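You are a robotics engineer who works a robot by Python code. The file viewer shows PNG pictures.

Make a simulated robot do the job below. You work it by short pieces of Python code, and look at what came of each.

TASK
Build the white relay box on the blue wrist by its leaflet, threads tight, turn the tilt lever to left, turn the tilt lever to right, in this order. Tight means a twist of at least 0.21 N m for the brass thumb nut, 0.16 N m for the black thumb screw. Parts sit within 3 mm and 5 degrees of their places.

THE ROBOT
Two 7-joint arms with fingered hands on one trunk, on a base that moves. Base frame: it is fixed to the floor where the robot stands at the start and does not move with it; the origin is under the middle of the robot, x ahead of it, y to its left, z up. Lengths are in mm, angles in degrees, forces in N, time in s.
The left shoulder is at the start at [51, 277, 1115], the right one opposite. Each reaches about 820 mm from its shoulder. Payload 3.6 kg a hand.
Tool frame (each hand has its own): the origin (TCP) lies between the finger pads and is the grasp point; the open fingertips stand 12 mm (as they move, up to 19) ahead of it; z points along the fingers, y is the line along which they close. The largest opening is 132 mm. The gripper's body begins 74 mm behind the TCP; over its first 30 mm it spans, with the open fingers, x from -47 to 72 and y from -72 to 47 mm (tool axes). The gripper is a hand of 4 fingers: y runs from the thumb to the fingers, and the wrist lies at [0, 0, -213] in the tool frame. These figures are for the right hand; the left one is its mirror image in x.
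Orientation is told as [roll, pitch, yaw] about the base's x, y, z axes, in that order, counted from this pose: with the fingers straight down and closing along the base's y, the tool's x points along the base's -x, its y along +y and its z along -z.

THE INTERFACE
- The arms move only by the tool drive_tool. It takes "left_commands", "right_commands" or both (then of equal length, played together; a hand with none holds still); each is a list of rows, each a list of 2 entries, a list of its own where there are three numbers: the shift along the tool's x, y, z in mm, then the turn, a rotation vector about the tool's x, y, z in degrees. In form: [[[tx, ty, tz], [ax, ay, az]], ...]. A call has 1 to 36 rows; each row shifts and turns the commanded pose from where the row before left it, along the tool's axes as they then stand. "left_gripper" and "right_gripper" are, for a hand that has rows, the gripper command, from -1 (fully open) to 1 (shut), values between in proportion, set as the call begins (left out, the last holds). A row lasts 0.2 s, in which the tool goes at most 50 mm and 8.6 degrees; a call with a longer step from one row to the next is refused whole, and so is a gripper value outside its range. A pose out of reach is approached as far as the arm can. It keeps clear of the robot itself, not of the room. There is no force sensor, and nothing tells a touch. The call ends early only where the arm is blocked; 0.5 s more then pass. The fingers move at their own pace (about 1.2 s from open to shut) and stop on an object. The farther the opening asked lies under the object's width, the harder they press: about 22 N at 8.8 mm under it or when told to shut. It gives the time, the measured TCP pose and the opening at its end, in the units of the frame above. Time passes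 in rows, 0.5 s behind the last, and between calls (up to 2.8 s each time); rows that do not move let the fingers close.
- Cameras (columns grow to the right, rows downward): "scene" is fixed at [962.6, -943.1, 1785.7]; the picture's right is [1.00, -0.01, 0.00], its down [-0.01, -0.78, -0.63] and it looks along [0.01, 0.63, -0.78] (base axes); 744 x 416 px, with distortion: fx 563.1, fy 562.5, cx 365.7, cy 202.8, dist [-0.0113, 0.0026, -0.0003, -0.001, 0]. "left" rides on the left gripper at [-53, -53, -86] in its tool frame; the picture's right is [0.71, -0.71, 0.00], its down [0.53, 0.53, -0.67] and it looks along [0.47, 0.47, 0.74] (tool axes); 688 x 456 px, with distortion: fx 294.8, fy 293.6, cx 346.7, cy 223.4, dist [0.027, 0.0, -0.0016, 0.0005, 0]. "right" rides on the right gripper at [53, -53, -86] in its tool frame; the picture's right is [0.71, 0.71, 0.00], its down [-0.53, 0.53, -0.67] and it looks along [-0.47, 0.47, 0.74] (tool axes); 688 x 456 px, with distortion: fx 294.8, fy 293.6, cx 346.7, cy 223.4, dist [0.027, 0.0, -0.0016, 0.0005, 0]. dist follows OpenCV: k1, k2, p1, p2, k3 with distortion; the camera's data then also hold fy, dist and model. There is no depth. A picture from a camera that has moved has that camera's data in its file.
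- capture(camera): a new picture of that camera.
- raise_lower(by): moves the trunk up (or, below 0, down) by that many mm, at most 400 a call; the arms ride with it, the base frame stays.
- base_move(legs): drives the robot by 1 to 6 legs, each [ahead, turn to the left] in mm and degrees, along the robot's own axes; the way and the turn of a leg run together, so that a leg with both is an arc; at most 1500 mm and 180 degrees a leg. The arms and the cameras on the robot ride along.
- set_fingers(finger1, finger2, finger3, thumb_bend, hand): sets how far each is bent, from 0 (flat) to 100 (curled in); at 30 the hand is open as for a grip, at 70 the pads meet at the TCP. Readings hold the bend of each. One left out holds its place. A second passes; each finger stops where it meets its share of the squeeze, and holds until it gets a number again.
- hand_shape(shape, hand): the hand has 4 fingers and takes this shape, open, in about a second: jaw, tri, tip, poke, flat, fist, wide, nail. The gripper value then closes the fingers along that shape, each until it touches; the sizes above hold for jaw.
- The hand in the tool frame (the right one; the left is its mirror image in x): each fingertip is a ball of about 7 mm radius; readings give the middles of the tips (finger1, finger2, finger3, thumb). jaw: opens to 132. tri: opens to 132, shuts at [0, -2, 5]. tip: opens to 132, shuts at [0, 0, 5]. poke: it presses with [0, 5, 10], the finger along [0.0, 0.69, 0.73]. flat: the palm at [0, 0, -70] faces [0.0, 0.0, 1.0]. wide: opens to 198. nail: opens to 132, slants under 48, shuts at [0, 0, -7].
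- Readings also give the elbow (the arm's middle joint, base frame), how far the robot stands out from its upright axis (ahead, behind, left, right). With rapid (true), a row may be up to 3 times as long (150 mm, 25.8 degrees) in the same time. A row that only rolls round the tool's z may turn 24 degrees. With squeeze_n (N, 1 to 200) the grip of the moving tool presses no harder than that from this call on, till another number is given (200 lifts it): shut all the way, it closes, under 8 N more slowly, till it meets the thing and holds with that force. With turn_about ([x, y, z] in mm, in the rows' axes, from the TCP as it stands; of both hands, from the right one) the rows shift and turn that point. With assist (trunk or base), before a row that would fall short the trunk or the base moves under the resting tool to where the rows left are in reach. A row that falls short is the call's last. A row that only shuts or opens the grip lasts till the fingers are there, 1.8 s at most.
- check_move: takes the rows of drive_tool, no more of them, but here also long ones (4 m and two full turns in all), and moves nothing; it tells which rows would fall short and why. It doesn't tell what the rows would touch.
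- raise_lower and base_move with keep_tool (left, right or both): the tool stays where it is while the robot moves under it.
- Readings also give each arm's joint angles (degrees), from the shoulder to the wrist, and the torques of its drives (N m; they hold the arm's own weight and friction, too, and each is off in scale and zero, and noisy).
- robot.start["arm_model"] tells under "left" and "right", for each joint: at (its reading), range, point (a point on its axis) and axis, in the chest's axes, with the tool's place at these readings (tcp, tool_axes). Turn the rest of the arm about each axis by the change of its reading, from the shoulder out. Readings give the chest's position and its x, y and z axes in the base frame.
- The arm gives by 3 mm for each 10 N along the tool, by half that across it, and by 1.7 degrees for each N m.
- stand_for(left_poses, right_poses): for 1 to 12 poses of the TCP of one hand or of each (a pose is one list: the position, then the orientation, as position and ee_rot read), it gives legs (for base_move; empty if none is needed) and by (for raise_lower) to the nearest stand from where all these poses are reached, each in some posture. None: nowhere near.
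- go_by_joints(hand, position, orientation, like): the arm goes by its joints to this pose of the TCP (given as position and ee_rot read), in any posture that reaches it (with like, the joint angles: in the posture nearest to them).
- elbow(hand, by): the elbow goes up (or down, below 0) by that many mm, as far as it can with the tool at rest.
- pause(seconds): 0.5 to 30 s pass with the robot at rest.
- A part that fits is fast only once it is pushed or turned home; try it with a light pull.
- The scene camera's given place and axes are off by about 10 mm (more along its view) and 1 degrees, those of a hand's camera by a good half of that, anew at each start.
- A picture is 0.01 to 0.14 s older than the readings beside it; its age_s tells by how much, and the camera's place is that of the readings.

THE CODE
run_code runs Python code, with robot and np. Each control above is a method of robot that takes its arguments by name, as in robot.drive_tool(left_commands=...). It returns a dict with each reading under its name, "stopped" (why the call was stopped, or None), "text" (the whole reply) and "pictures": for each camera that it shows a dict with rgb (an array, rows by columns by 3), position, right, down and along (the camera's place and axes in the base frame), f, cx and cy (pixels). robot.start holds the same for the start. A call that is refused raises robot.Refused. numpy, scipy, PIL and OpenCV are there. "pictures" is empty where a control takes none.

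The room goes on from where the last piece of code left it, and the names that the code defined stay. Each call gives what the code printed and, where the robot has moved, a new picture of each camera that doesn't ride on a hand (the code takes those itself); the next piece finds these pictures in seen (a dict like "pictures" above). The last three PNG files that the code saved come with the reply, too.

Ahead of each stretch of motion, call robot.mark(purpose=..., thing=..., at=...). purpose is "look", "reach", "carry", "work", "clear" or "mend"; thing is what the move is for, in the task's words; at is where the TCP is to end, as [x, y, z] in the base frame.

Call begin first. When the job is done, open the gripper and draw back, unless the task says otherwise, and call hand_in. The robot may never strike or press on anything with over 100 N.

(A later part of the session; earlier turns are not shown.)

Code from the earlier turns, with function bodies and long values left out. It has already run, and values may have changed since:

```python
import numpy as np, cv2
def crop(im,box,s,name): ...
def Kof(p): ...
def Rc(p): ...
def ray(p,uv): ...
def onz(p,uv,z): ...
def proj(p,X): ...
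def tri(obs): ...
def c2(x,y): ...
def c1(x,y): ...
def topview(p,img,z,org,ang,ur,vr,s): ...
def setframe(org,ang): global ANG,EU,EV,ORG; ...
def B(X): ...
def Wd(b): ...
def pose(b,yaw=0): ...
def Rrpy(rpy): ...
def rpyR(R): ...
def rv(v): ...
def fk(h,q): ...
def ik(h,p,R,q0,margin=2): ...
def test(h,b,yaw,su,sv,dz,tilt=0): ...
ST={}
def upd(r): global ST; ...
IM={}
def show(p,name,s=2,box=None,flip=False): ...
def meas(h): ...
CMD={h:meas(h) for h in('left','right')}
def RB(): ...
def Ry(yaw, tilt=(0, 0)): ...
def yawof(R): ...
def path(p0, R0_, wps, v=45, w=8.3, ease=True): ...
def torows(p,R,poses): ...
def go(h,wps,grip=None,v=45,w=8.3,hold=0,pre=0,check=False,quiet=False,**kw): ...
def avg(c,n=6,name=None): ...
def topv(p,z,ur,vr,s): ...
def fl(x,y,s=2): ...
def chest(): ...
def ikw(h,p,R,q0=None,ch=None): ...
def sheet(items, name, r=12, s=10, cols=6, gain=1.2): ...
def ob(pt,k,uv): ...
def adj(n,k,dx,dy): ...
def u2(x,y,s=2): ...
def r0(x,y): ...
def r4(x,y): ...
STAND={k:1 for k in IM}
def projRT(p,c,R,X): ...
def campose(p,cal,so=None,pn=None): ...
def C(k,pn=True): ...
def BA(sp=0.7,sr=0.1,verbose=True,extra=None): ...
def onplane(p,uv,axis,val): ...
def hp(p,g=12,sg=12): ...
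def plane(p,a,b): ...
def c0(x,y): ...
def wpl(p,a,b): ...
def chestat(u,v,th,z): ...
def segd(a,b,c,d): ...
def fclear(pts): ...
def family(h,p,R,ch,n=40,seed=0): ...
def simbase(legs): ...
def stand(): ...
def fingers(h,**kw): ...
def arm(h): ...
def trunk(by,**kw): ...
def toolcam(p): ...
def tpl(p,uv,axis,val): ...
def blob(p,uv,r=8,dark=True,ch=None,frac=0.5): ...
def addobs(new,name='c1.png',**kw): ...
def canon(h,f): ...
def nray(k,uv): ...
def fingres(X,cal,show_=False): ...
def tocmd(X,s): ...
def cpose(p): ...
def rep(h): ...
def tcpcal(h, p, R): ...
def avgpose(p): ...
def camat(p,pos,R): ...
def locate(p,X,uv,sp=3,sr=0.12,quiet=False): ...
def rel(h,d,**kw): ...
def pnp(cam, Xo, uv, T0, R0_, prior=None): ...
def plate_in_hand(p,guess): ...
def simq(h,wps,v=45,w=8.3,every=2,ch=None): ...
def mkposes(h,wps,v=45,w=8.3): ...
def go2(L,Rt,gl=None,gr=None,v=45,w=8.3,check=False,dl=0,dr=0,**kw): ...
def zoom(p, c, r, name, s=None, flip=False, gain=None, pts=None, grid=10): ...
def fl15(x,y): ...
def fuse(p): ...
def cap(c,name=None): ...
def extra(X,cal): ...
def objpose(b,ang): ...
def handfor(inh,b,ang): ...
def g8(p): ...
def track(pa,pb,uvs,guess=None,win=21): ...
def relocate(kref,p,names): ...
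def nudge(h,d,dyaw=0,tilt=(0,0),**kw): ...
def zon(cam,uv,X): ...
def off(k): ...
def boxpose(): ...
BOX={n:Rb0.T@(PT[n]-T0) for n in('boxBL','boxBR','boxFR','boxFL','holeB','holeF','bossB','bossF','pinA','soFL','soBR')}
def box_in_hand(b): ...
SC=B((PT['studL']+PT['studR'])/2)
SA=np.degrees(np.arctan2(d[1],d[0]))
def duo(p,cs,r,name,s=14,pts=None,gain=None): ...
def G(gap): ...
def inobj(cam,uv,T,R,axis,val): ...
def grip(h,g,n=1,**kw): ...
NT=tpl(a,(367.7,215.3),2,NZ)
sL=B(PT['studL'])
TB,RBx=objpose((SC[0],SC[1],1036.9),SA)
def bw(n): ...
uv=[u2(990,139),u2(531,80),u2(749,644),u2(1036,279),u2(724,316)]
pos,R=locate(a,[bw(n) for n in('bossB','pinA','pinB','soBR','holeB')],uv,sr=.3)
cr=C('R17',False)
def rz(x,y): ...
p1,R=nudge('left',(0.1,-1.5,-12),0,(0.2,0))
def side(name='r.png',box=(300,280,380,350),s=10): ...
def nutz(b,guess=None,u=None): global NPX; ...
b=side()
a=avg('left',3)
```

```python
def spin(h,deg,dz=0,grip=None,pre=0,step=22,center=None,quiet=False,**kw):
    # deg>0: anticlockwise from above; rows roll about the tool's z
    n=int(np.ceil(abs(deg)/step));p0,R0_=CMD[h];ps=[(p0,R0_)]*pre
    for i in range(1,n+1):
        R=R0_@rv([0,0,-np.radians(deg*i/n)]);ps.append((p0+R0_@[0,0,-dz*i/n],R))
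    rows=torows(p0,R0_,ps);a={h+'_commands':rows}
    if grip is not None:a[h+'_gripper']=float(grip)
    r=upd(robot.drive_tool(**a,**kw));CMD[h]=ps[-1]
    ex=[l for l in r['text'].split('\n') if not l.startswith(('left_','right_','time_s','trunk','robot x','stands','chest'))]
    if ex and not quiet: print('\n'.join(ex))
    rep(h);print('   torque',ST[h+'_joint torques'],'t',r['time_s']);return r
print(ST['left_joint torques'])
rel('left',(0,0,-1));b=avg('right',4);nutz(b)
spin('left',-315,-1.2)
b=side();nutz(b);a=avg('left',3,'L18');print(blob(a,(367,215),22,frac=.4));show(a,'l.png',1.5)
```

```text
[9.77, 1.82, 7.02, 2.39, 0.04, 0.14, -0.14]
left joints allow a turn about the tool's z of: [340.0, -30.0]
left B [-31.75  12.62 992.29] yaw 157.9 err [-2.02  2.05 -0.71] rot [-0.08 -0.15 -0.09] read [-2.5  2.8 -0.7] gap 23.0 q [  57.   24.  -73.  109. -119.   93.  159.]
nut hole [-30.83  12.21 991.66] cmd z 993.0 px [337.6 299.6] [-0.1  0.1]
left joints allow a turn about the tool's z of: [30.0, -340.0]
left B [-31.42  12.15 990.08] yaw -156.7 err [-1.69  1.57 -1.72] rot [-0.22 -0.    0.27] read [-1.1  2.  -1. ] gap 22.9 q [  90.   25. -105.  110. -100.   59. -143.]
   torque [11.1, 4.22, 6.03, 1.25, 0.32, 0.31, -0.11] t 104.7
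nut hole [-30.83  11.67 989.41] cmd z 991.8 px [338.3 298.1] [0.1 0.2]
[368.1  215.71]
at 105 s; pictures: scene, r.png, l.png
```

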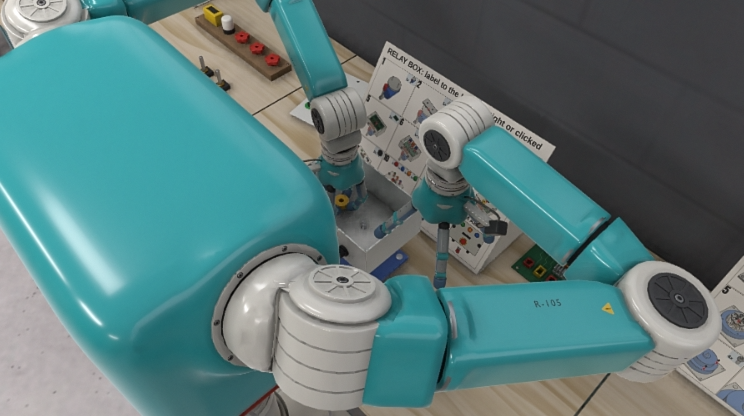

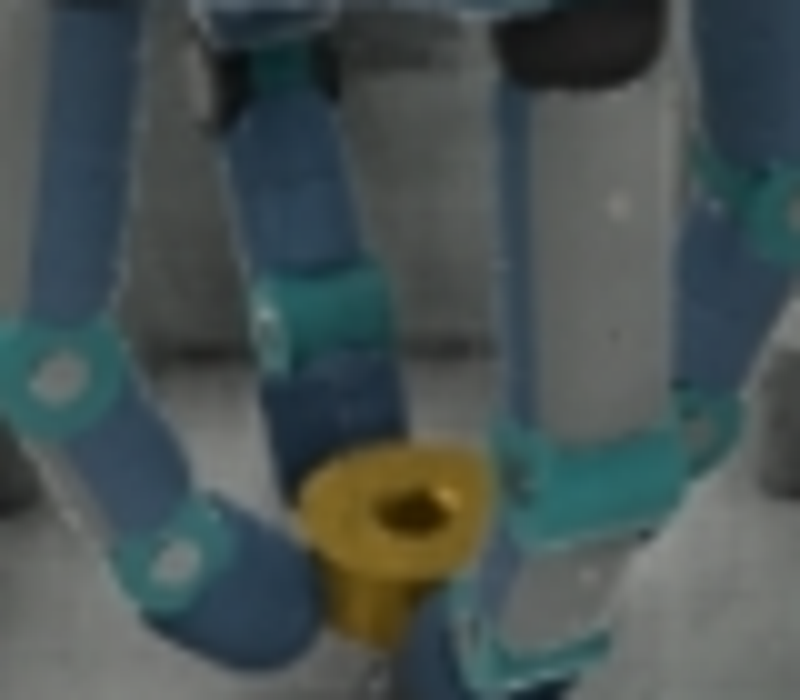

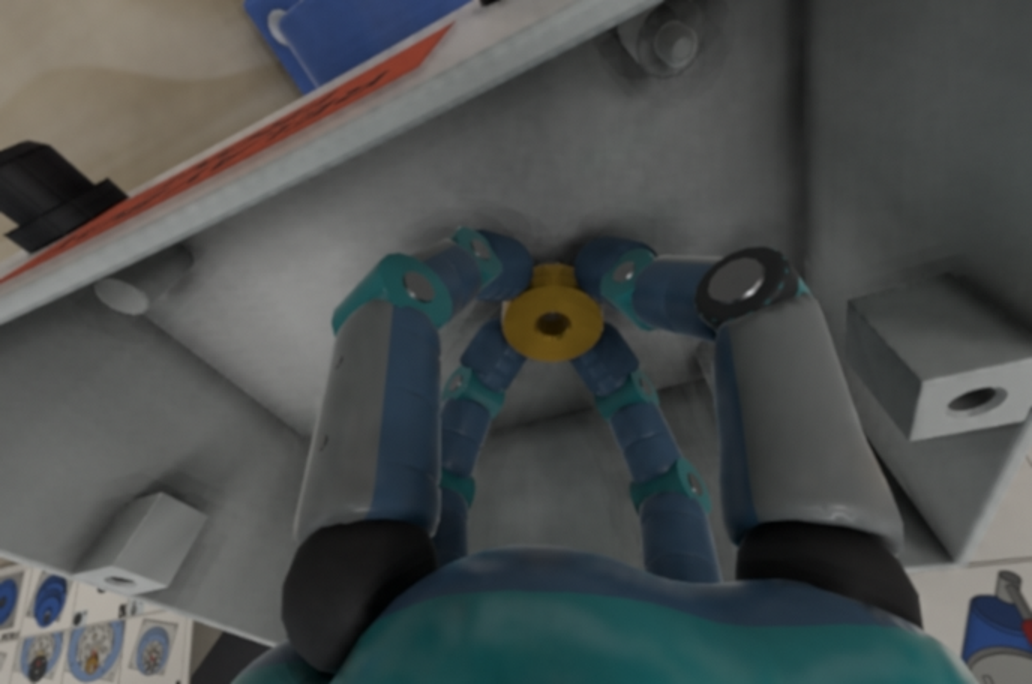

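```python
rel('left',(0,0,2),v=1)
b=avg('right',4);nutz(b);a=avg('left',3);print(blob(a,(367,215),22,frac=.4),ST['left_joint torques'])
```

```text
left joints allow a turn about the tool's z of: [30.0, -340.0]
left B [-30.92  11.65 991.41] yaw -156.7 err [-1.19  1.07 -2.39] rot [-0.25 -0.14  0.27] read [-0.8  1.8 -2.6] gap 22.9 q [  90.   25. -105.  110.  -99.   59. -143.]
nut hole [-30.83  12.57 990.99] cmd z 993.8 px [337.4 299.3] [-0.1  0.3]
[368.16 215.43] [11.68, 5.89, 6.32, 1.26, 0.24, 0.45, -0.16]
at 106 s; pictures: scene
```

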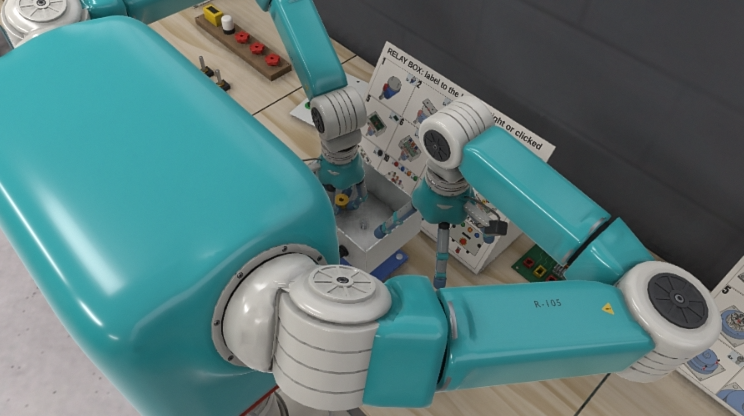

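```python
rel('left',(0,0,-7),v=2.5)
b=side();nutz(b,NPX-[0,5.3]);a=avg('left',3);print(blob(a,(367,215),22,frac=.4),ST['left_joint torques']);zoom(a,(367,205),45,'c1.png',s=9)
```

```text
left joints allow a turn about the tool's z of: [30.0, -340.0]
left B [-31.5   12.53 985.17] yaw -156.7 err [-1.77  1.96 -1.63] rot [-0.2  -0.16  0.27] read [-1.6  2.2 -0.7] gap 23.0 q [  89.   25. -105.  109. -100.   59. -143.]
nut hole [-30.83  11.32 986.08] cmd z 986.8 px [338.4 295.7] [-0.1  0.3]
[370.34 217.59] [10.99, 4.83, 6.06, 0.71, 0.28, 0.42, -0.07]
c1.png px = (322,160) + xy/9
at 107 s; pictures: scene, r.png, c1.png
```

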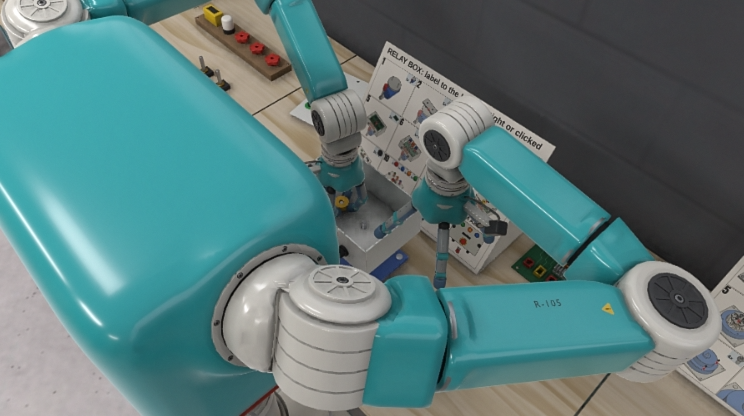

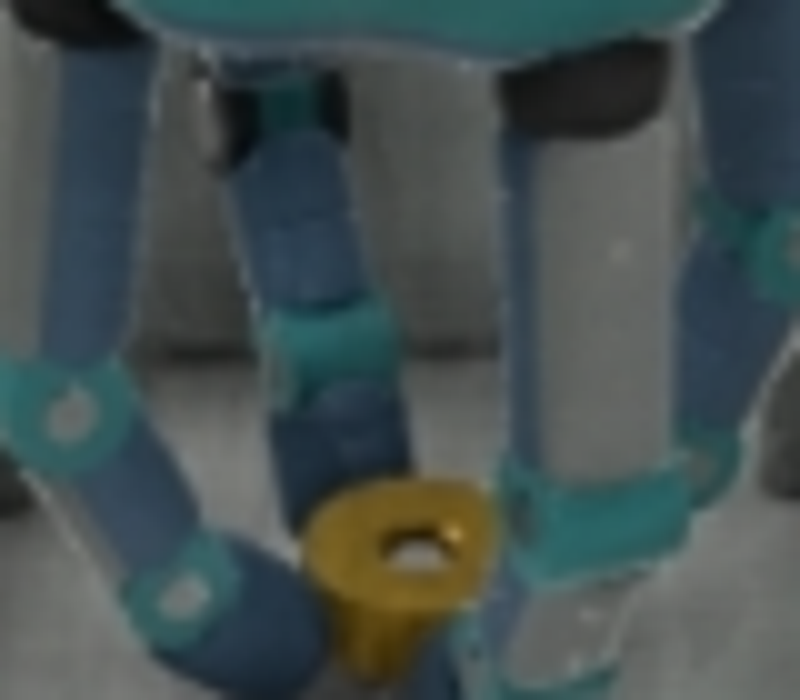

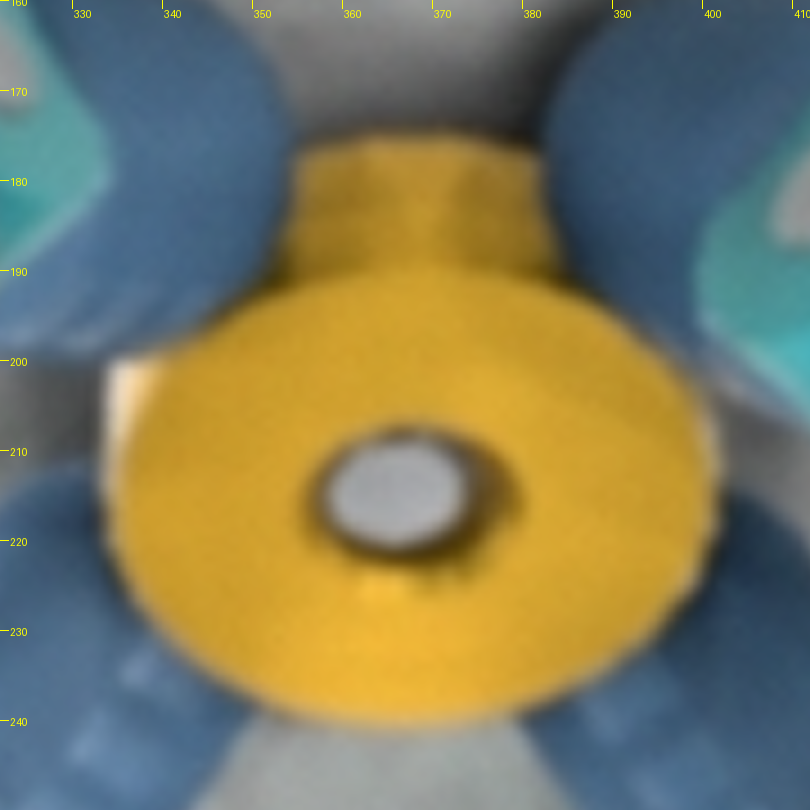

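```python
def gauge(h='left',name=None,c=(367,213)):
    a=avg(h,4);im=a['rgb'];x0,y0=c[0]-45,c[1]-45
    t=cv2.resize(im[y0:y0+90,x0:x0+90],None,fx=4,fy=4,interpolation=cv2.INTER_CUBIC)
    hsv=cv2.cvtColor(t.clip(0,255).astype(np.uint8),cv2.COLOR_RGB2HSV)
    yy,xx=np.mgrid[:360,:360];near=(np.abs(xx-180)<70)&(yy>120)&(yy<330)
    m=((hsv[...,1]<45)&near&(t.mean(2)>0.62*np.percentile(t.mean(2)[near&(hsv[...,1]<45)],98))).astype(np.uint8)
    m=cv2.morphologyEx(m,cv2.MORPH_OPEN,np.ones((15,15)))
    n,lab,st,ce=cv2.connectedComponentsWithStats(m)
    k=1+np.argmin([np.hypot(ce[i][0]-176,(ce[i][1]-195)*.5) for i in range(1,n)]) if n>1 else None
    s=(np.array(ce[k])+.5)/4-.5+[x0,y0] if k else np.array([np.nan]*2)
    y=(hsv[...,0]>12)&(hsv[...,0]<32)&(hsv[...,1]>120);col=y[:,165:195].mean(1)>.5;ys=np.nonzero(col)[0]
    ybot=(ys.max()+1)/4-.5+y0;xs=np.nonzero(y[int((ybot-25-y0)*4)-8:int((ybot-25-y0)*4)+8].mean(0)>.5)[0]
    print('stud px',s.round(1),'nut far edge %.1f'%ybot,'nut x %.1f'%((xs.min()+xs.max()+1)/8-.5+x0),'stud over nut %.1f mm'%((s[1]-(ybot-25.2))/1.7),'cmd z %.1f'%CMD[h][0][2])
    if name:zoom(a,c,45,name,s=8)
    return a
gauge()
rel('left',(0,0,-3),v=1.5);a=gauge(name='c1.png');print(ST['left_joint torques'])
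```

```text
stud px [366.3 214.7] nut far edge 240.2 nut x 368.2 stud over nut -0.2 mm cmd z 986.8
left joints allow a turn about the tool's z of: [30.0, -340.0]
left B [-30.82  12.72 984.17] yaw -156.7 err [-1.09  2.14  0.37] rot [-0.14 -0.18  0.28] read [-1.1  3.   0.7] gap 22.9 q [  89.   25. -105.  109. -100.   59. -143.]
stud px [367.6 216.5] nut far edge 240.8 nut x 368.2 stud over nut 0.6 mm cmd z 983.8
c1.png px = (322,168) + xy/8
[10.31, 5.5, 4.48, 1.69, 0.36, 0.59, -0.08]
at 107 s; pictures: scene, c1.png
```

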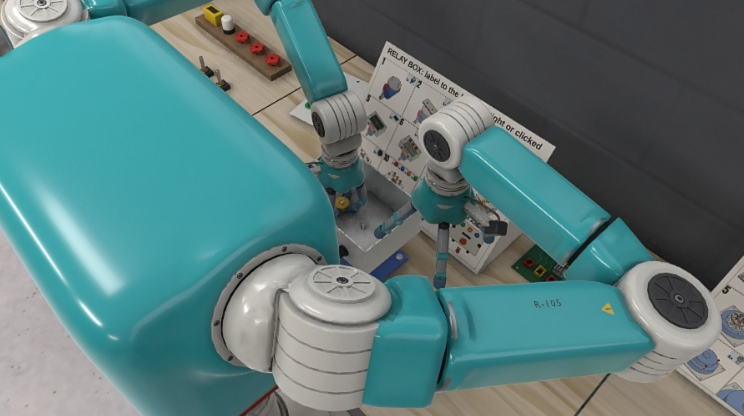

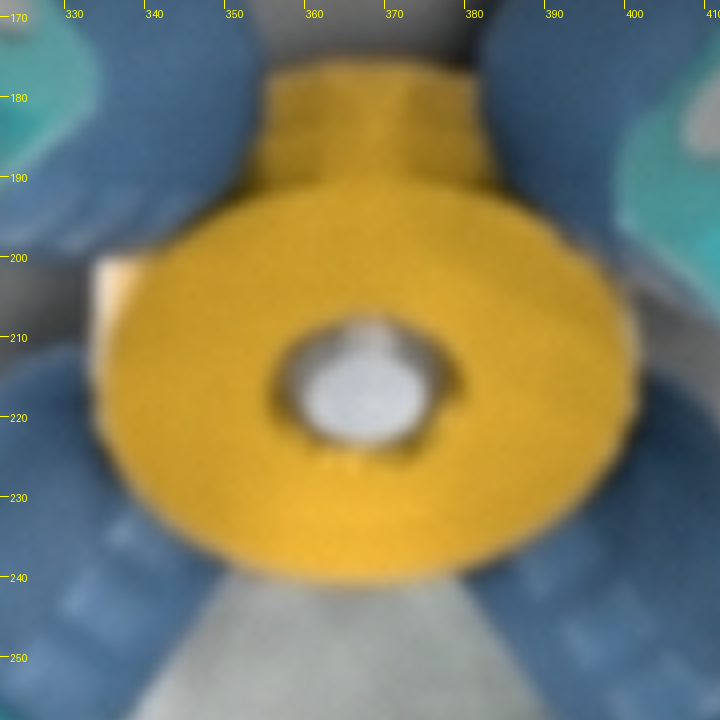

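```python
spin('left',315,1.0,grip=G(32),pre=1,step=23,quiet=True);a=gauge(name='c1.png');print(ST['left_fingertips'])
spin('left',-315,-2.5,grip=1,pre=1,step=23,quiet=True,squeeze_n=15);a=gauge(name='c2.png')
```

```text
left B [-32.03  11.98 983.36] yaw 158.2 err [-2.3   1.4  -1.44] rot [-0.08  0.08  0.23] read [-2.   1.3 -0.6] gap 33.4 q [  57.   24.  -73.  109. -120.   93.  160.]
   torque [10.74, 1.68, 6.47, 2.51, 0.16, 0.22, -0.12] t 111.5
stud px [369. 219.] nut far edge 242.0 nut x 369.5 stud over nut 1.3 mm cmd z 984.8
c1.png px = (322,168) + xy/8
[[-21.7, 0.4, 4.9], [-0.7, 22.9, 4.8], [21.4, -0.3, 5.1], [0.2, -22.7, 5.3]]
left B [-30.82  11.08 980.89] yaw -157.2 err [-1.09  0.49 -1.41] rot [-0.04 -0.19 -0.24] read [-0.3  0.3 -1.2] gap 24.3 q [  89.   24. -106.  109. -101.   58. -143.]
   torque [10.53, 4.55, 4.85, 1.12, 0.45, 0.34, -0.14] t 115.6
stud px [367.5 219.8] nut far edge 242.5 nut x 368.0 stud over nut 1.4 mm cmd z 982.3
c2.png px = (322,168) + xy/8
at 116 s; pictures: scene, c1.png, c2.png
```

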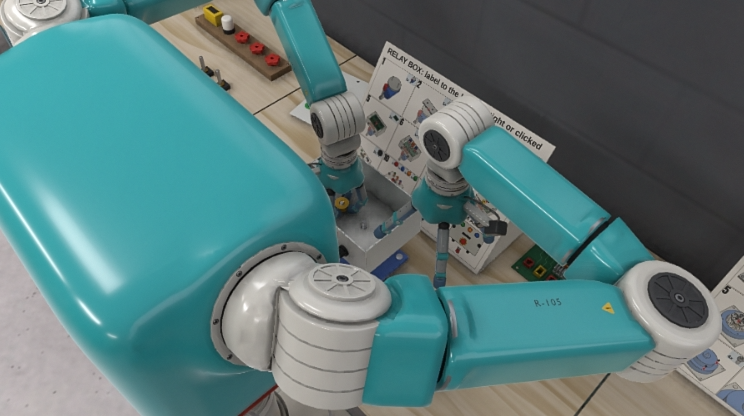

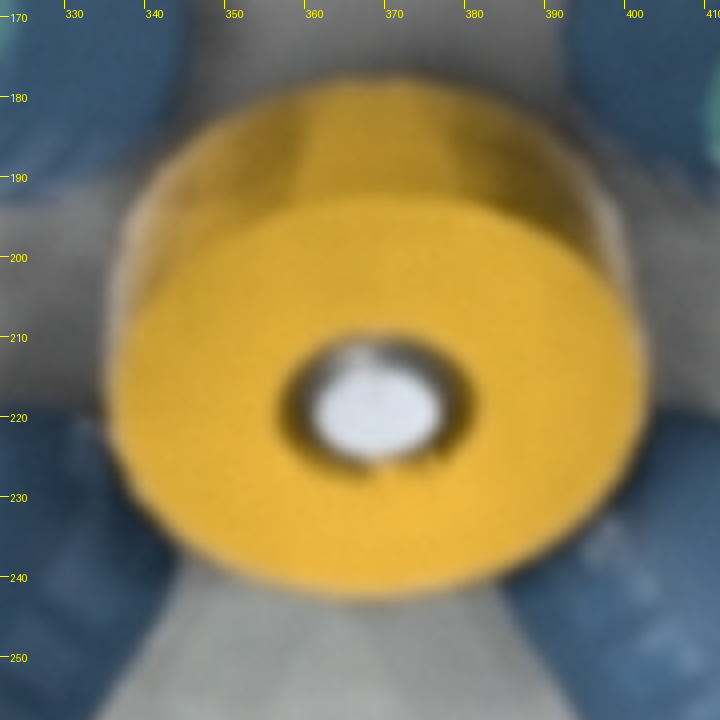

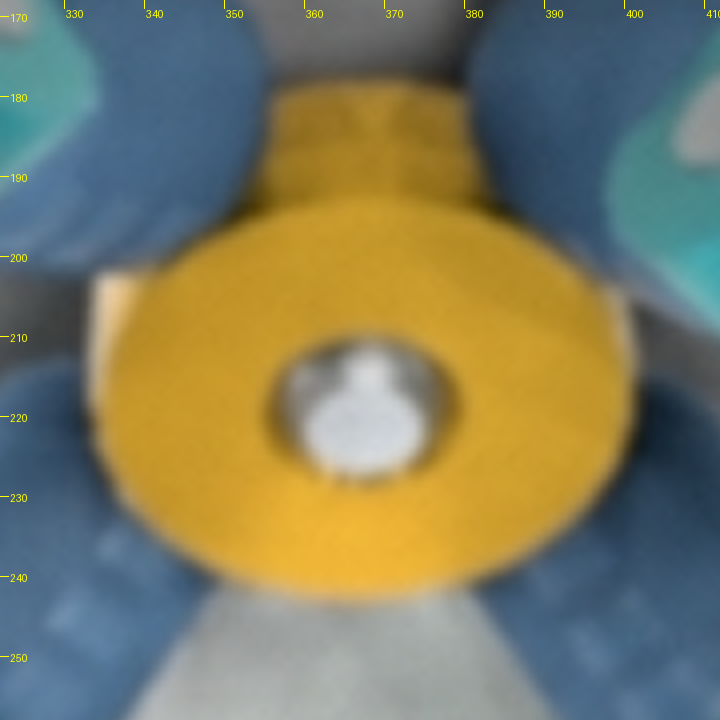

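```python
def gauge(h='left',name=None,c=(367,213)):
    a=avg(h,4);im=a['rgb'];x0,y0=c[0]-45,c[1]-45
    t=cv2.resize(im[y0:y0+90,x0:x0+90],None,fx=4,fy=4,interpolation=cv2.INTER_CUBIC)
    sat=(t[...,0]-t[...,2])/(t[...,0]+1)
    y=(sat>0.45)&(t[...,0]>40);ys=np.nonzero(y[:,140:220].mean(1)>.3)[0];ybot=(ys.max()+1)/4-.5+y0
    xs=np.nonzero(y[int((ybot-25-y0)*4)-8:int((ybot-25-y0)*4)+8].mean(0)>.5)[0];xc=(xs.min()+xs.max())//2
    col=(sat[:,xc-10:xc+10].mean(1)<0.3);col[:100]=False;col[ys.max()-12:]=False
    se=(np.nonzero(col)[0].max()+1)/4-.5+y0 if col.any() else np.nan
    g=(se-ybot+18.0)/1.7
    print('stud edge %.1f nut edge %.1f x %.1f'%(se,ybot,(xc+.5)/4-.5+x0),'stud over nut %.1f mm'%g,'cmd z %.1f'%CMD[h][0][2])
    if name:zoom(a,c,45,name,s=8)
    return g
g0=gauge()
for i in range(4):
    spin('left',315,0.3 if i==0 else 0,grip=G(32),pre=1,step=23,quiet=True)
    spin('left',-315,-1.1,grip=1,pre=1,step=23,quiet=True,squeeze_n=15);g=gauge(name='c1.png')
    if g-g0<0.6 or abs(ST['left_joint torques'][6]+0.12)>0.15:break
    g0=g
```

```text
stud edge 227.2 nut edge 242.5 x 367.9 stud over nut 1.6 mm cmd z 982.3
left B [-31.71  11.74 980.14] yaw 158.0 err [-1.98  1.16 -2.46] rot [-0.1   0.29 -0.02] read [-1.   0.6 -1.7] gap 31.8 q [  57.   24.  -73.  109. -119.   93.  159.]
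   torque [9.74, 2.03, 7.79, 2.0, 0.26, 0.09, -0.15] t 119.7
left B [-30.02  11.66 979.41] yaw -157.0 err [-0.29  1.07 -2.09] rot [ 0.09 -0.18 -0.02] read [-0.5  1.1 -2.4] gap 23.4 q [  89.   25. -106.  109. -101.   59. -143.]
   torque [10.68, 4.56, 5.41, 1.43, 0.48, 0.59, -0.14] t 123.3
stud edge 230.0 nut edge 244.0 x 369.1 stud over nut 2.4 mm cmd z 981.5
c1.png px = (322,168) + xy/8
left B [-31.15  11.64 979.97] yaw 158.2 err [-1.42  1.06 -1.53] rot [-0.18 -0.21  0.21] read [-0.8  1.5 -1.4] gap 32.2 q [  57.   24.  -74.  109. -120.   92.  159.]
   torque [9.58, 2.9, 6.32, 2.37, 0.14, 0.21, -0.13] t 127.5
left B [-30.65  11.8  978.82] yaw -156.9 err [-0.92  1.21 -1.58] rot [-0.03 -0.32  0.08] read [-0.7  1.1 -0.9] gap 25.4 q [  89.   24. -106.  108. -101.   58. -143.]
   torque [11.0, 3.93, 4.6, 1.16, 0.18, 0.42, -0.21] t 130.9
stud edge 231.0 nut edge 243.0 x 368.1 stud over nut 3.5 mm cmd z 980.4
c1.png px = (322,168) + xy/8
left B [-31.83  10.75 978.46] yaw 158.1 err [-2.1   0.16 -1.94] rot [-0.22 -0.14  0.11] read [-2.   0.7 -1.7] gap 31.5 q [  58.   24.  -74.  108. -119.   91.  159.]
   torque [9.94, 1.42, 5.87, 2.4, 0.45, 0.24, -0.05] t 134.8
left B [-33.     4.62 978.07] yaw -156.9 err [-3.27 -5.97 -1.23] rot [-0.02  0.11  0.09] read [-2.6 -4.9 -0.7] gap 23.0 q [  90.   24. -107.  110. -101.   57. -142.]
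   torque [12.29, 5.48, 7.54, -2.97, -2.23, -0.5, -0.31] t 138.3
stud edge 244.0 nut edge 252.8 x 368.4 stud over nut 5.4 mm cmd z 979.3
c1.png px = (322,168) + xy/8
at 138 s; pictures: scene, c1.png
```

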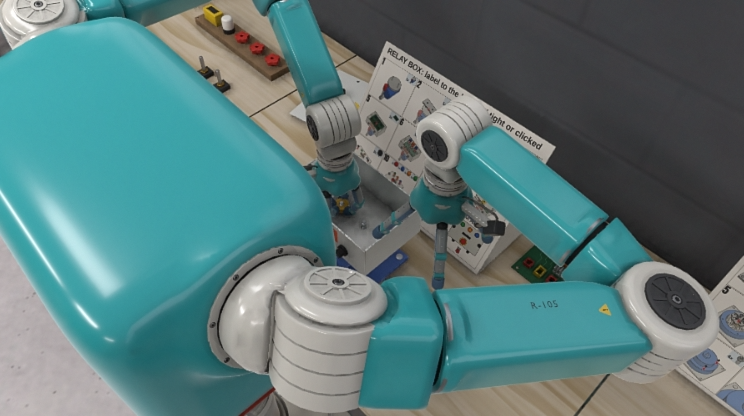

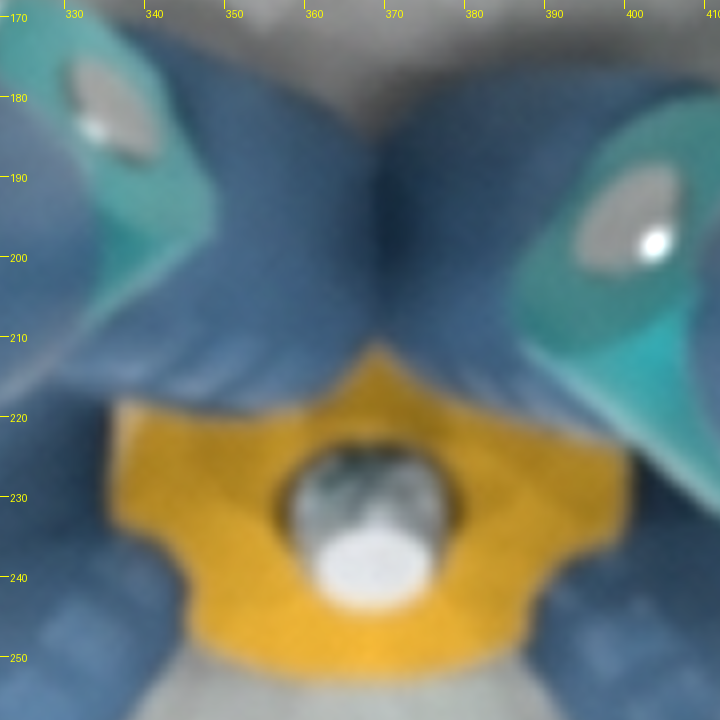

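```python
print(ST['left_bend'],ST['left_fingertips'])
a=avg('left',3);show(a['rgb']*1.3,'l.png',2);b=side(box=(250,250,430,400),s=6)
```

```text
[71.0, 64.0, 63.0, 65.0] [[-8.2, -0.4, 1.0], [0.8, 18.5, 4.4], [19.5, -0.2, 4.3], [0.3, -8.7, 0.9]]
at 138 s; pictures: l.png, r.png
```

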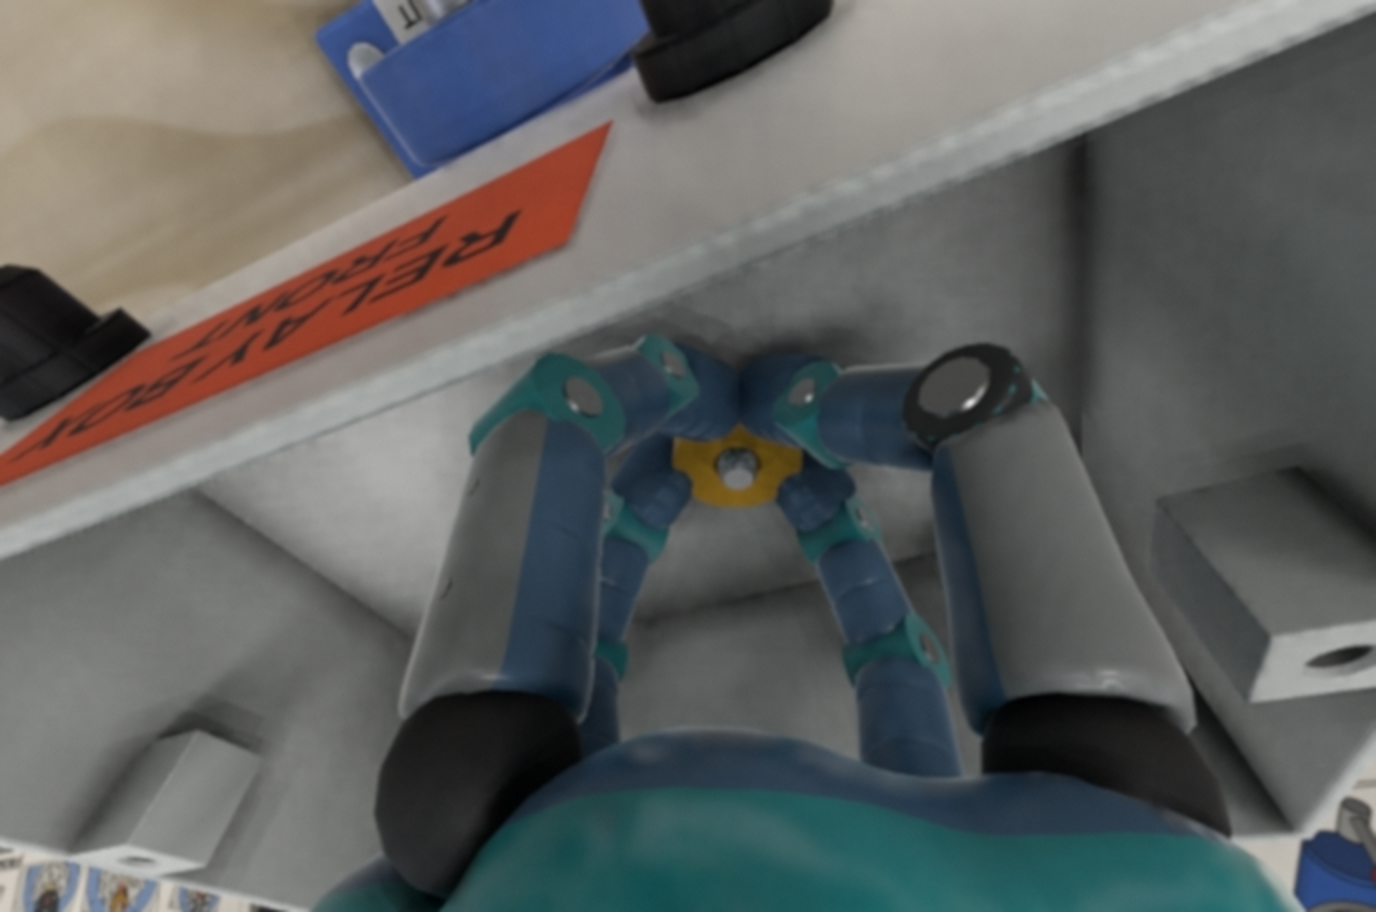

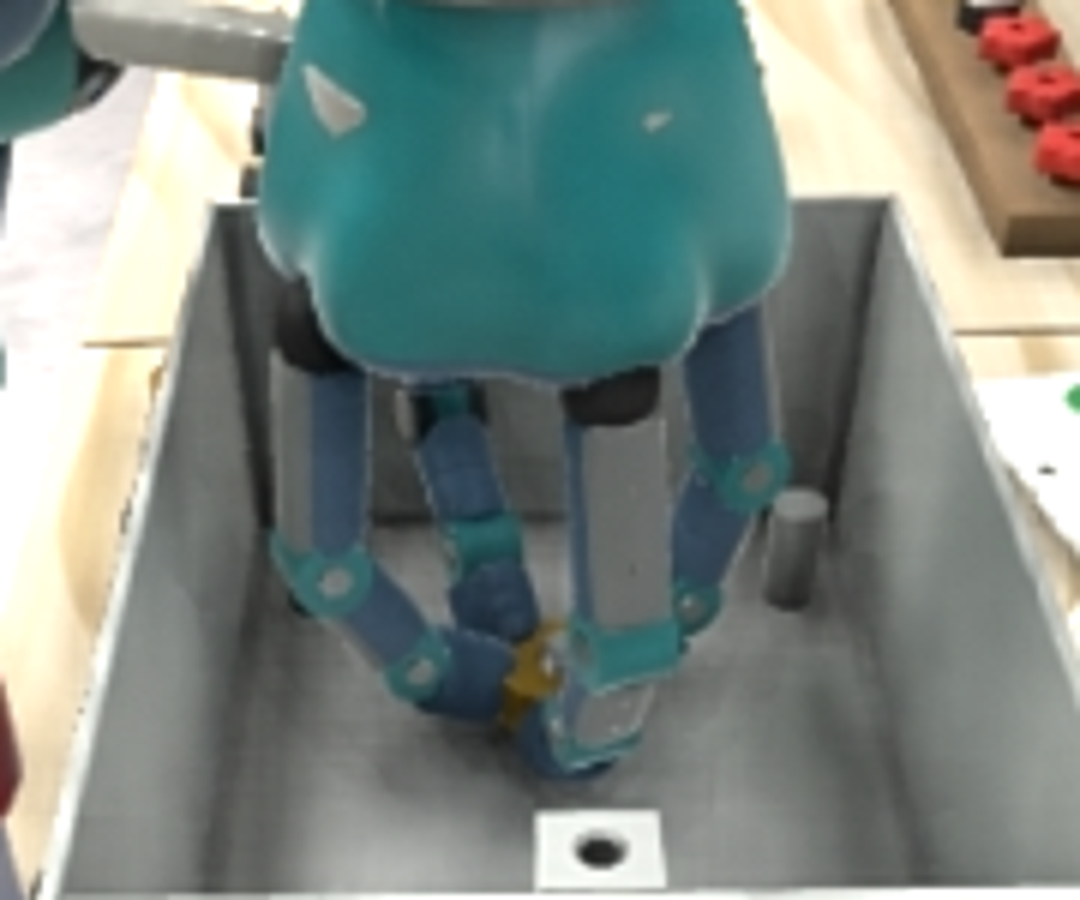

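```python
grip('left',G(34));rep('left');print(ST['left_joint torques'])
spin('left',315,0,step=23,quiet=True);g=gauge(name='c1.png');b=side(box=(300,260,380,330))
```

```text
left t 139.5 gap 34.0 [61.0, 60.0, 60.0, 60.0] [[-21.7, -0.3, 3.7], [0.0, 23.3, 5.4], [23.3, -0.2, 5.2], [0.2, -21.6, 5.0]]
left B [-31.43  10.53 979.03] yaw -157.1 err [-1.69 -0.06 -0.27] rot [ 0.25 -0.23 -0.08] read [-0.3  0.3  0.1] gap 34.0 q [  90.   24. -107.  109. -101.   57. -143.]
[9.62, 3.24, 5.0, 0.97, 0.26, 0.09, -0.09]
left B [-29.78  10.78 979.21] yaw 157.5 err [-0.05  0.19 -0.09] rot [-0.1  -0.36 -0.5 ] read [ 0.8 -0.2  0.7] gap 35.4 q [  57.   24.  -74.  109. -119.   92.  159.]
   torque [8.36, 4.65, 4.04, 1.16, -0.02, 0.62, -0.01] t 142.8
stud edge 228.0 nut edge 239.0 x 373.9 stud over nut 4.1 mm cmd z 979.3
c1.png px = (322,168) + xy/8
at 143 s; pictures: scene, c1.png, r.png
```

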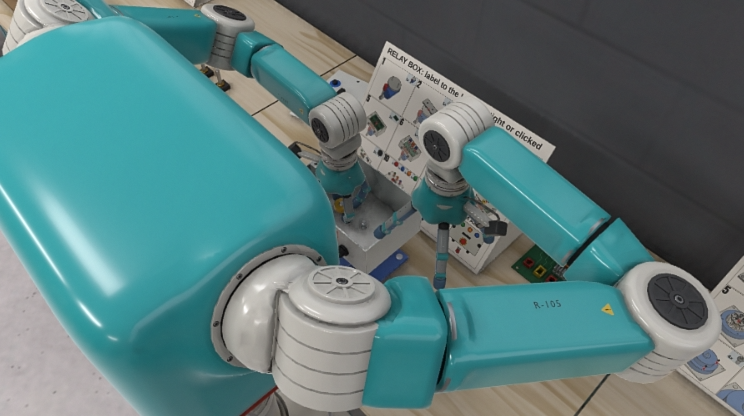

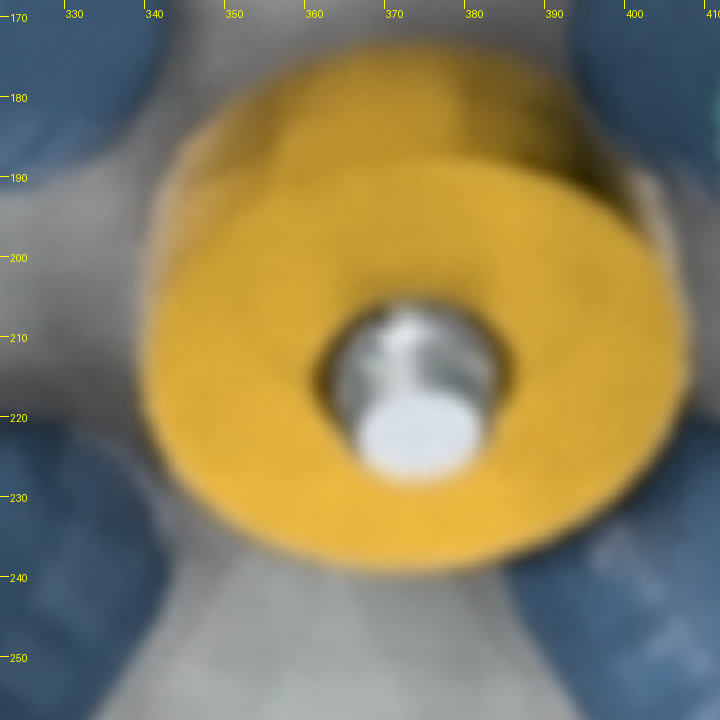

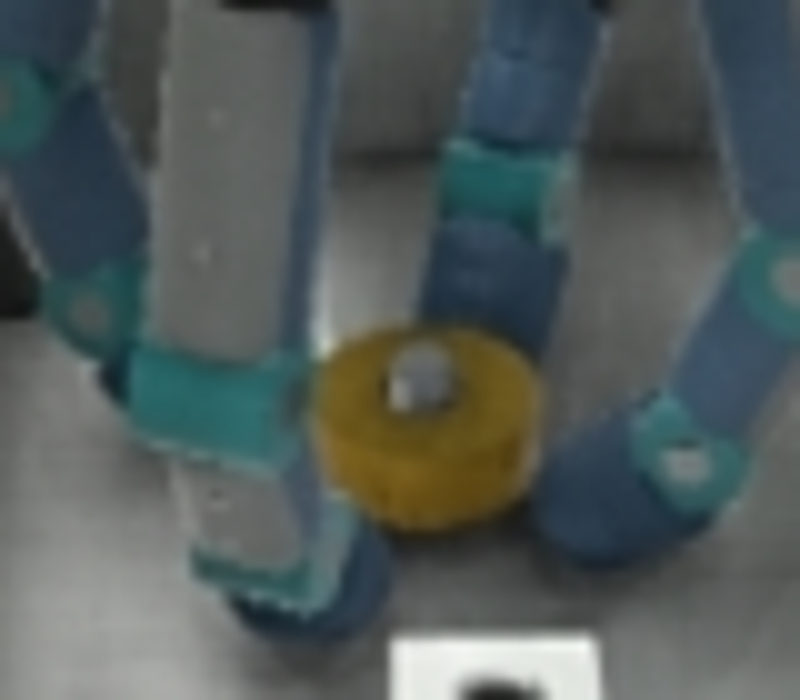

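```python
b=avg('right',4,'R18');STAND['R18']=3
pts={'wbBR':fl(805,594),'wbFR':fl(566,597),'knob':fl(479,312),'bossF':fl(712,398),'FL':fl(529,418),'FR':fl(902,412),'botFL':fl(563,534),'botFR':fl(860,530),'BR':fl(810,176),'BL':fl(579,178),'leaf':fl(1027,688)}
u=np.array(list(pts.values()))
for k in('R17','R18'):
    f=track(IM['R16'],IM[k],u,win=15)-u;print(k,{n:x.round(1).tolist() for n,x in zip(pts,f)})
show(b,'r.png',3,(180,130,500,440),flip=True)
a=avg('left',3);show(a['rgb']*1.3,'l.png',2)
```

```text
R17 {'wbBR': [0.1, 0.9], 'wbFR': [-0.1, 0.7], 'knob': [0.2, 0.6], 'bossF': [0.1, 0.9], 'FL': [0.2, 0.8], 'FR': [-0.1, 1.2], 'botFL': [-0.0, 0.6], 'botFR': [0.1, 0.4], 'BR': [-13.5, 40.8], 'BL': [-23.4, 78.9], 'leaf': [-0.2, 0.8]}
R18 {'wbBR': [-0.2, 1.1], 'wbFR': [-0.5, 1.0], 'knob': [-0.3, 1.1], 'bossF': [-1.8, 3.0], 'FL': [-1.7, 2.7], 'FR': [-1.4, 3.0], 'botFL': [-1.2, 1.7], 'botFR': [0.4, 1.8], 'BR': [-0.4, 1.0], 'BL': [-25.3, 80.9], 'leaf': [-0.4, 1.1]}
at 143 s; pictures: r.png, l.png
```

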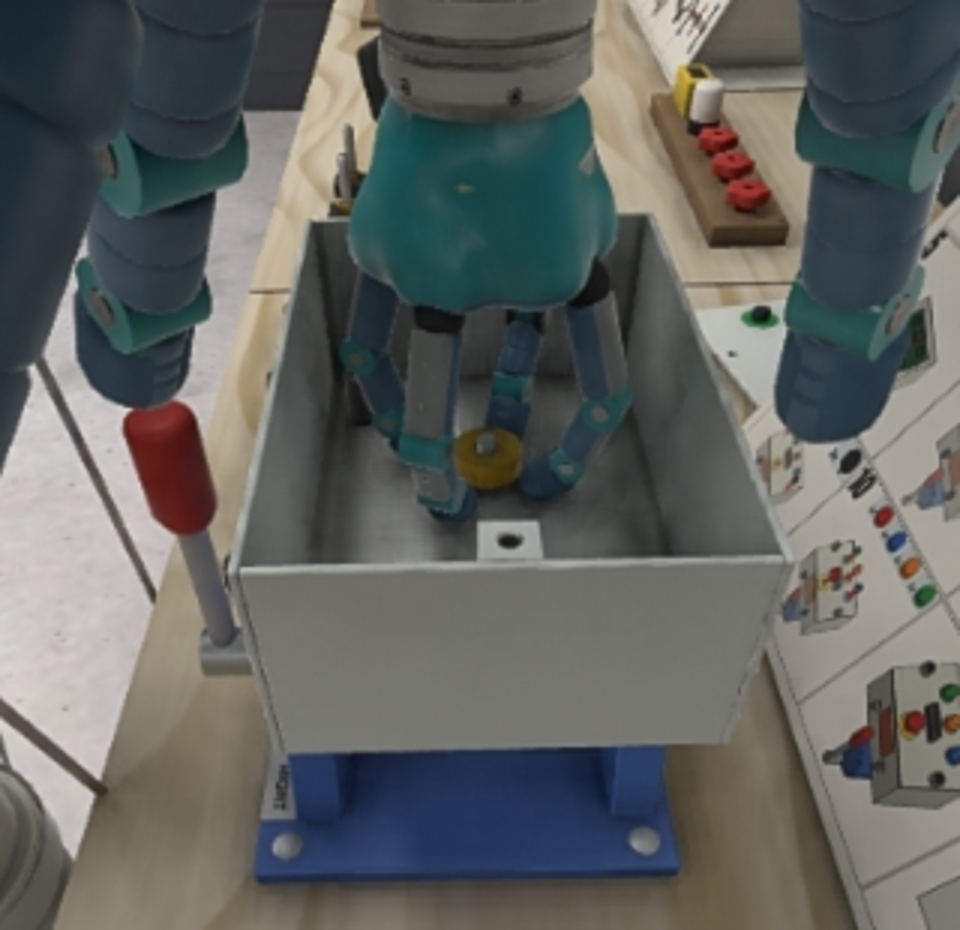

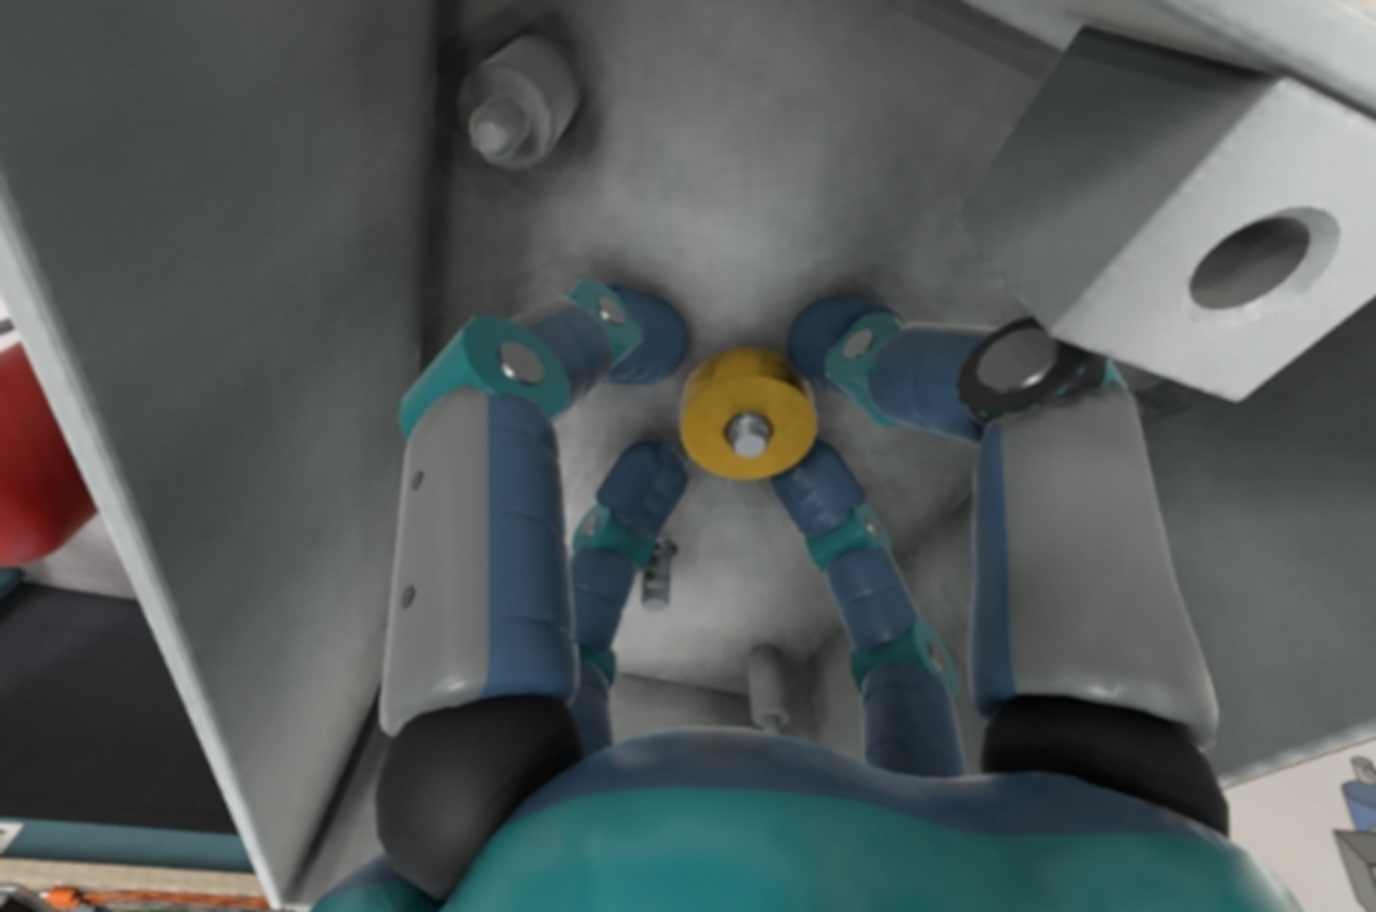

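```python
p1,R=nudge('left',(-1.2,1.4,0),-8)
go('left',[(p1,R)]);gauge();print(ST['left_joint torques'])
grip('left',G(18.5),squeeze_n=22);rep('left');print(ST['left_joint torques']);gauge()
spin('left',-30,0,step=10,quiet=True);gauge(name='c1.png');print(ST['left_fingertips'])
```

```text
left joints allow a turn about the tool's z of: [330.0, -40.0]
left B [-31.13  12.56 979.26] yaw 150.1 err [-0.2   0.56 -0.04] rot [-0.08 -0.22  0.12] read [1.2 1.3 1.1] gap 34.9 q [  58.   25.  -75.  108. -119.   91.  152.]
stud edge 229.2 nut edge 239.8 x 366.9 stud over nut 4.4 mm cmd z 979.3
[8.21, 3.27, 4.31, 1.45, 0.11, 0.41, -0.16]
left t 144.8 gap 23.9 [67.0, 66.0, 66.0, 63.0] [[-13.9, -0.1, 3.3], [-0.1, 14.9, 3.5], [14.0, 0.2, 3.4], [0.0, -13.6, 3.2]]
left B [-31.95  12.55 977.77] yaw 150.2 err [-1.02  0.56 -1.53] rot [-0.01 -0.25  0.23] read [-0.2  0.5 -0.8] gap 23.9 q [  58.   25.  -75.  108. -119.   90.  152.]
[9.59, 3.95, 5.67, 2.27, 0.26, 0.59, -0.16]
stud edge 232.5 nut edge 243.0 x 366.6 stud over nut 4.4 mm cmd z 979.3
left B [-33.05  13.63 977.95] yaw 120.2 err [-2.12  1.63 -1.35] rot [-0.24 -0.27  0.17] read [-0.7  0.4 -0.7] gap 22.7 q [  63.   26.  -80.  108. -115.   86.  124.]
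   torque [8.77, 3.51, 3.92, 1.15, -0.1, 0.46, -0.26] t 145.9
stud edge 231.2 nut edge 241.0 x 367.1 stud over nut 4.9 mm cmd z 979.3
c1.png px = (322,168) + xy/8
[[-14.6, 0.2, 3.6], [-0.1, 14.9, 3.5], [14.5, 0.1, 3.4], [0.2, -15.7, 3.3]]
at 146 s; pictures: scene, c1.png
```

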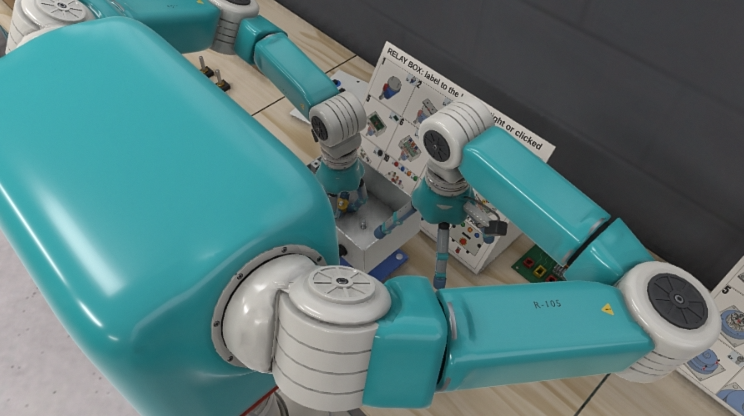

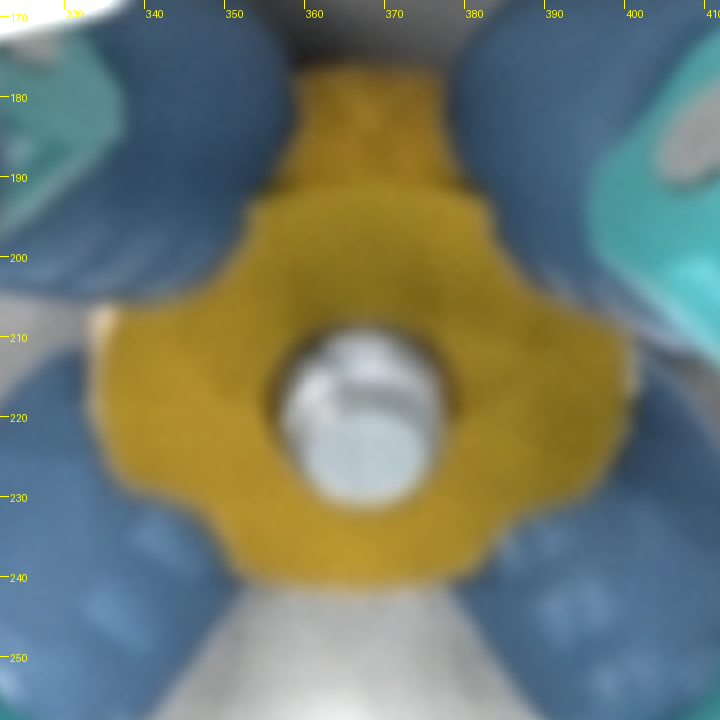

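```python
for i in range(3):
    spin('left',-30,0,step=15,quiet=True);gauge(name='c1.png');print(ST['left_fingertips'])
    if abs(ST['left_joint torques'][6]+0.13)>0.4:break
```

```text
left B [-32.34  12.77 977.71] yaw 90.4 err [-1.41  0.78 -1.59] rot [-0.1   0.07  0.41] read [-0.6  0.6 -0.6] gap 21.6 q [  67.   26.  -84.  108. -113.   82.   96.]
   torque [10.18, 3.08, 5.51, 1.39, -0.38, 0.2, -0.34] t 147.2
stud edge 231.2 nut edge 241.5 x 367.6 stud over nut 4.6 mm cmd z 979.3
c1.png px = (322,168) + xy/8
[[-14.3, 0.0, 3.9], [-0.1, 14.9, 3.5], [14.5, 0.1, 3.4], [0.2, -15.7, 3.3]]
left B [-33.98  16.34 980.23] yaw 60.0 err [-3.05  4.35  0.93] rot [-0.3   0.17  0.02] read [-2.7  4.1  1. ] gap 20.5 q [  70.   27.  -87.  108. -111.   79.   67.]
   torque [7.4, 0.77, 4.04, 2.55, 0.62, -0.33, 0.06] t 148.2
stud edge 230.0 nut edge 241.0 x 367.9 stud over nut 4.1 mm cmd z 979.3
c1.png px = (322,168) + xy/8
[[-12.1, 0.4, 2.9], [-0.3, 16.0, 5.0], [18.3, 0.2, 6.1], [0.2, -12.5, 3.7]]
left B [-34.22  11.99 980.05] yaw 30.7 err [-3.29 -0.01  0.75] rot [-0.31 -0.26  0.67] read [-3.5 -0.4  1.4] gap 21.4 q [  73.   27.  -90.  109. -109.   75.   39.]
   torque [9.37, 0.94, 6.32, 1.1, 0.08, 0.07, -0.18] t 149.5
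stud edge 226.8 nut edge 237.8 x 367.6 stud over nut 4.1 mm cmd z 979.3
c1.png px = (322,168) + xy/8
[[-13.7, 0.2, 4.0], [-0.5, 10.5, 3.2], [15.2, 0.0, 4.2], [0.7, -18.8, 6.5]]
at 150 s; pictures: scene, c1.png
```

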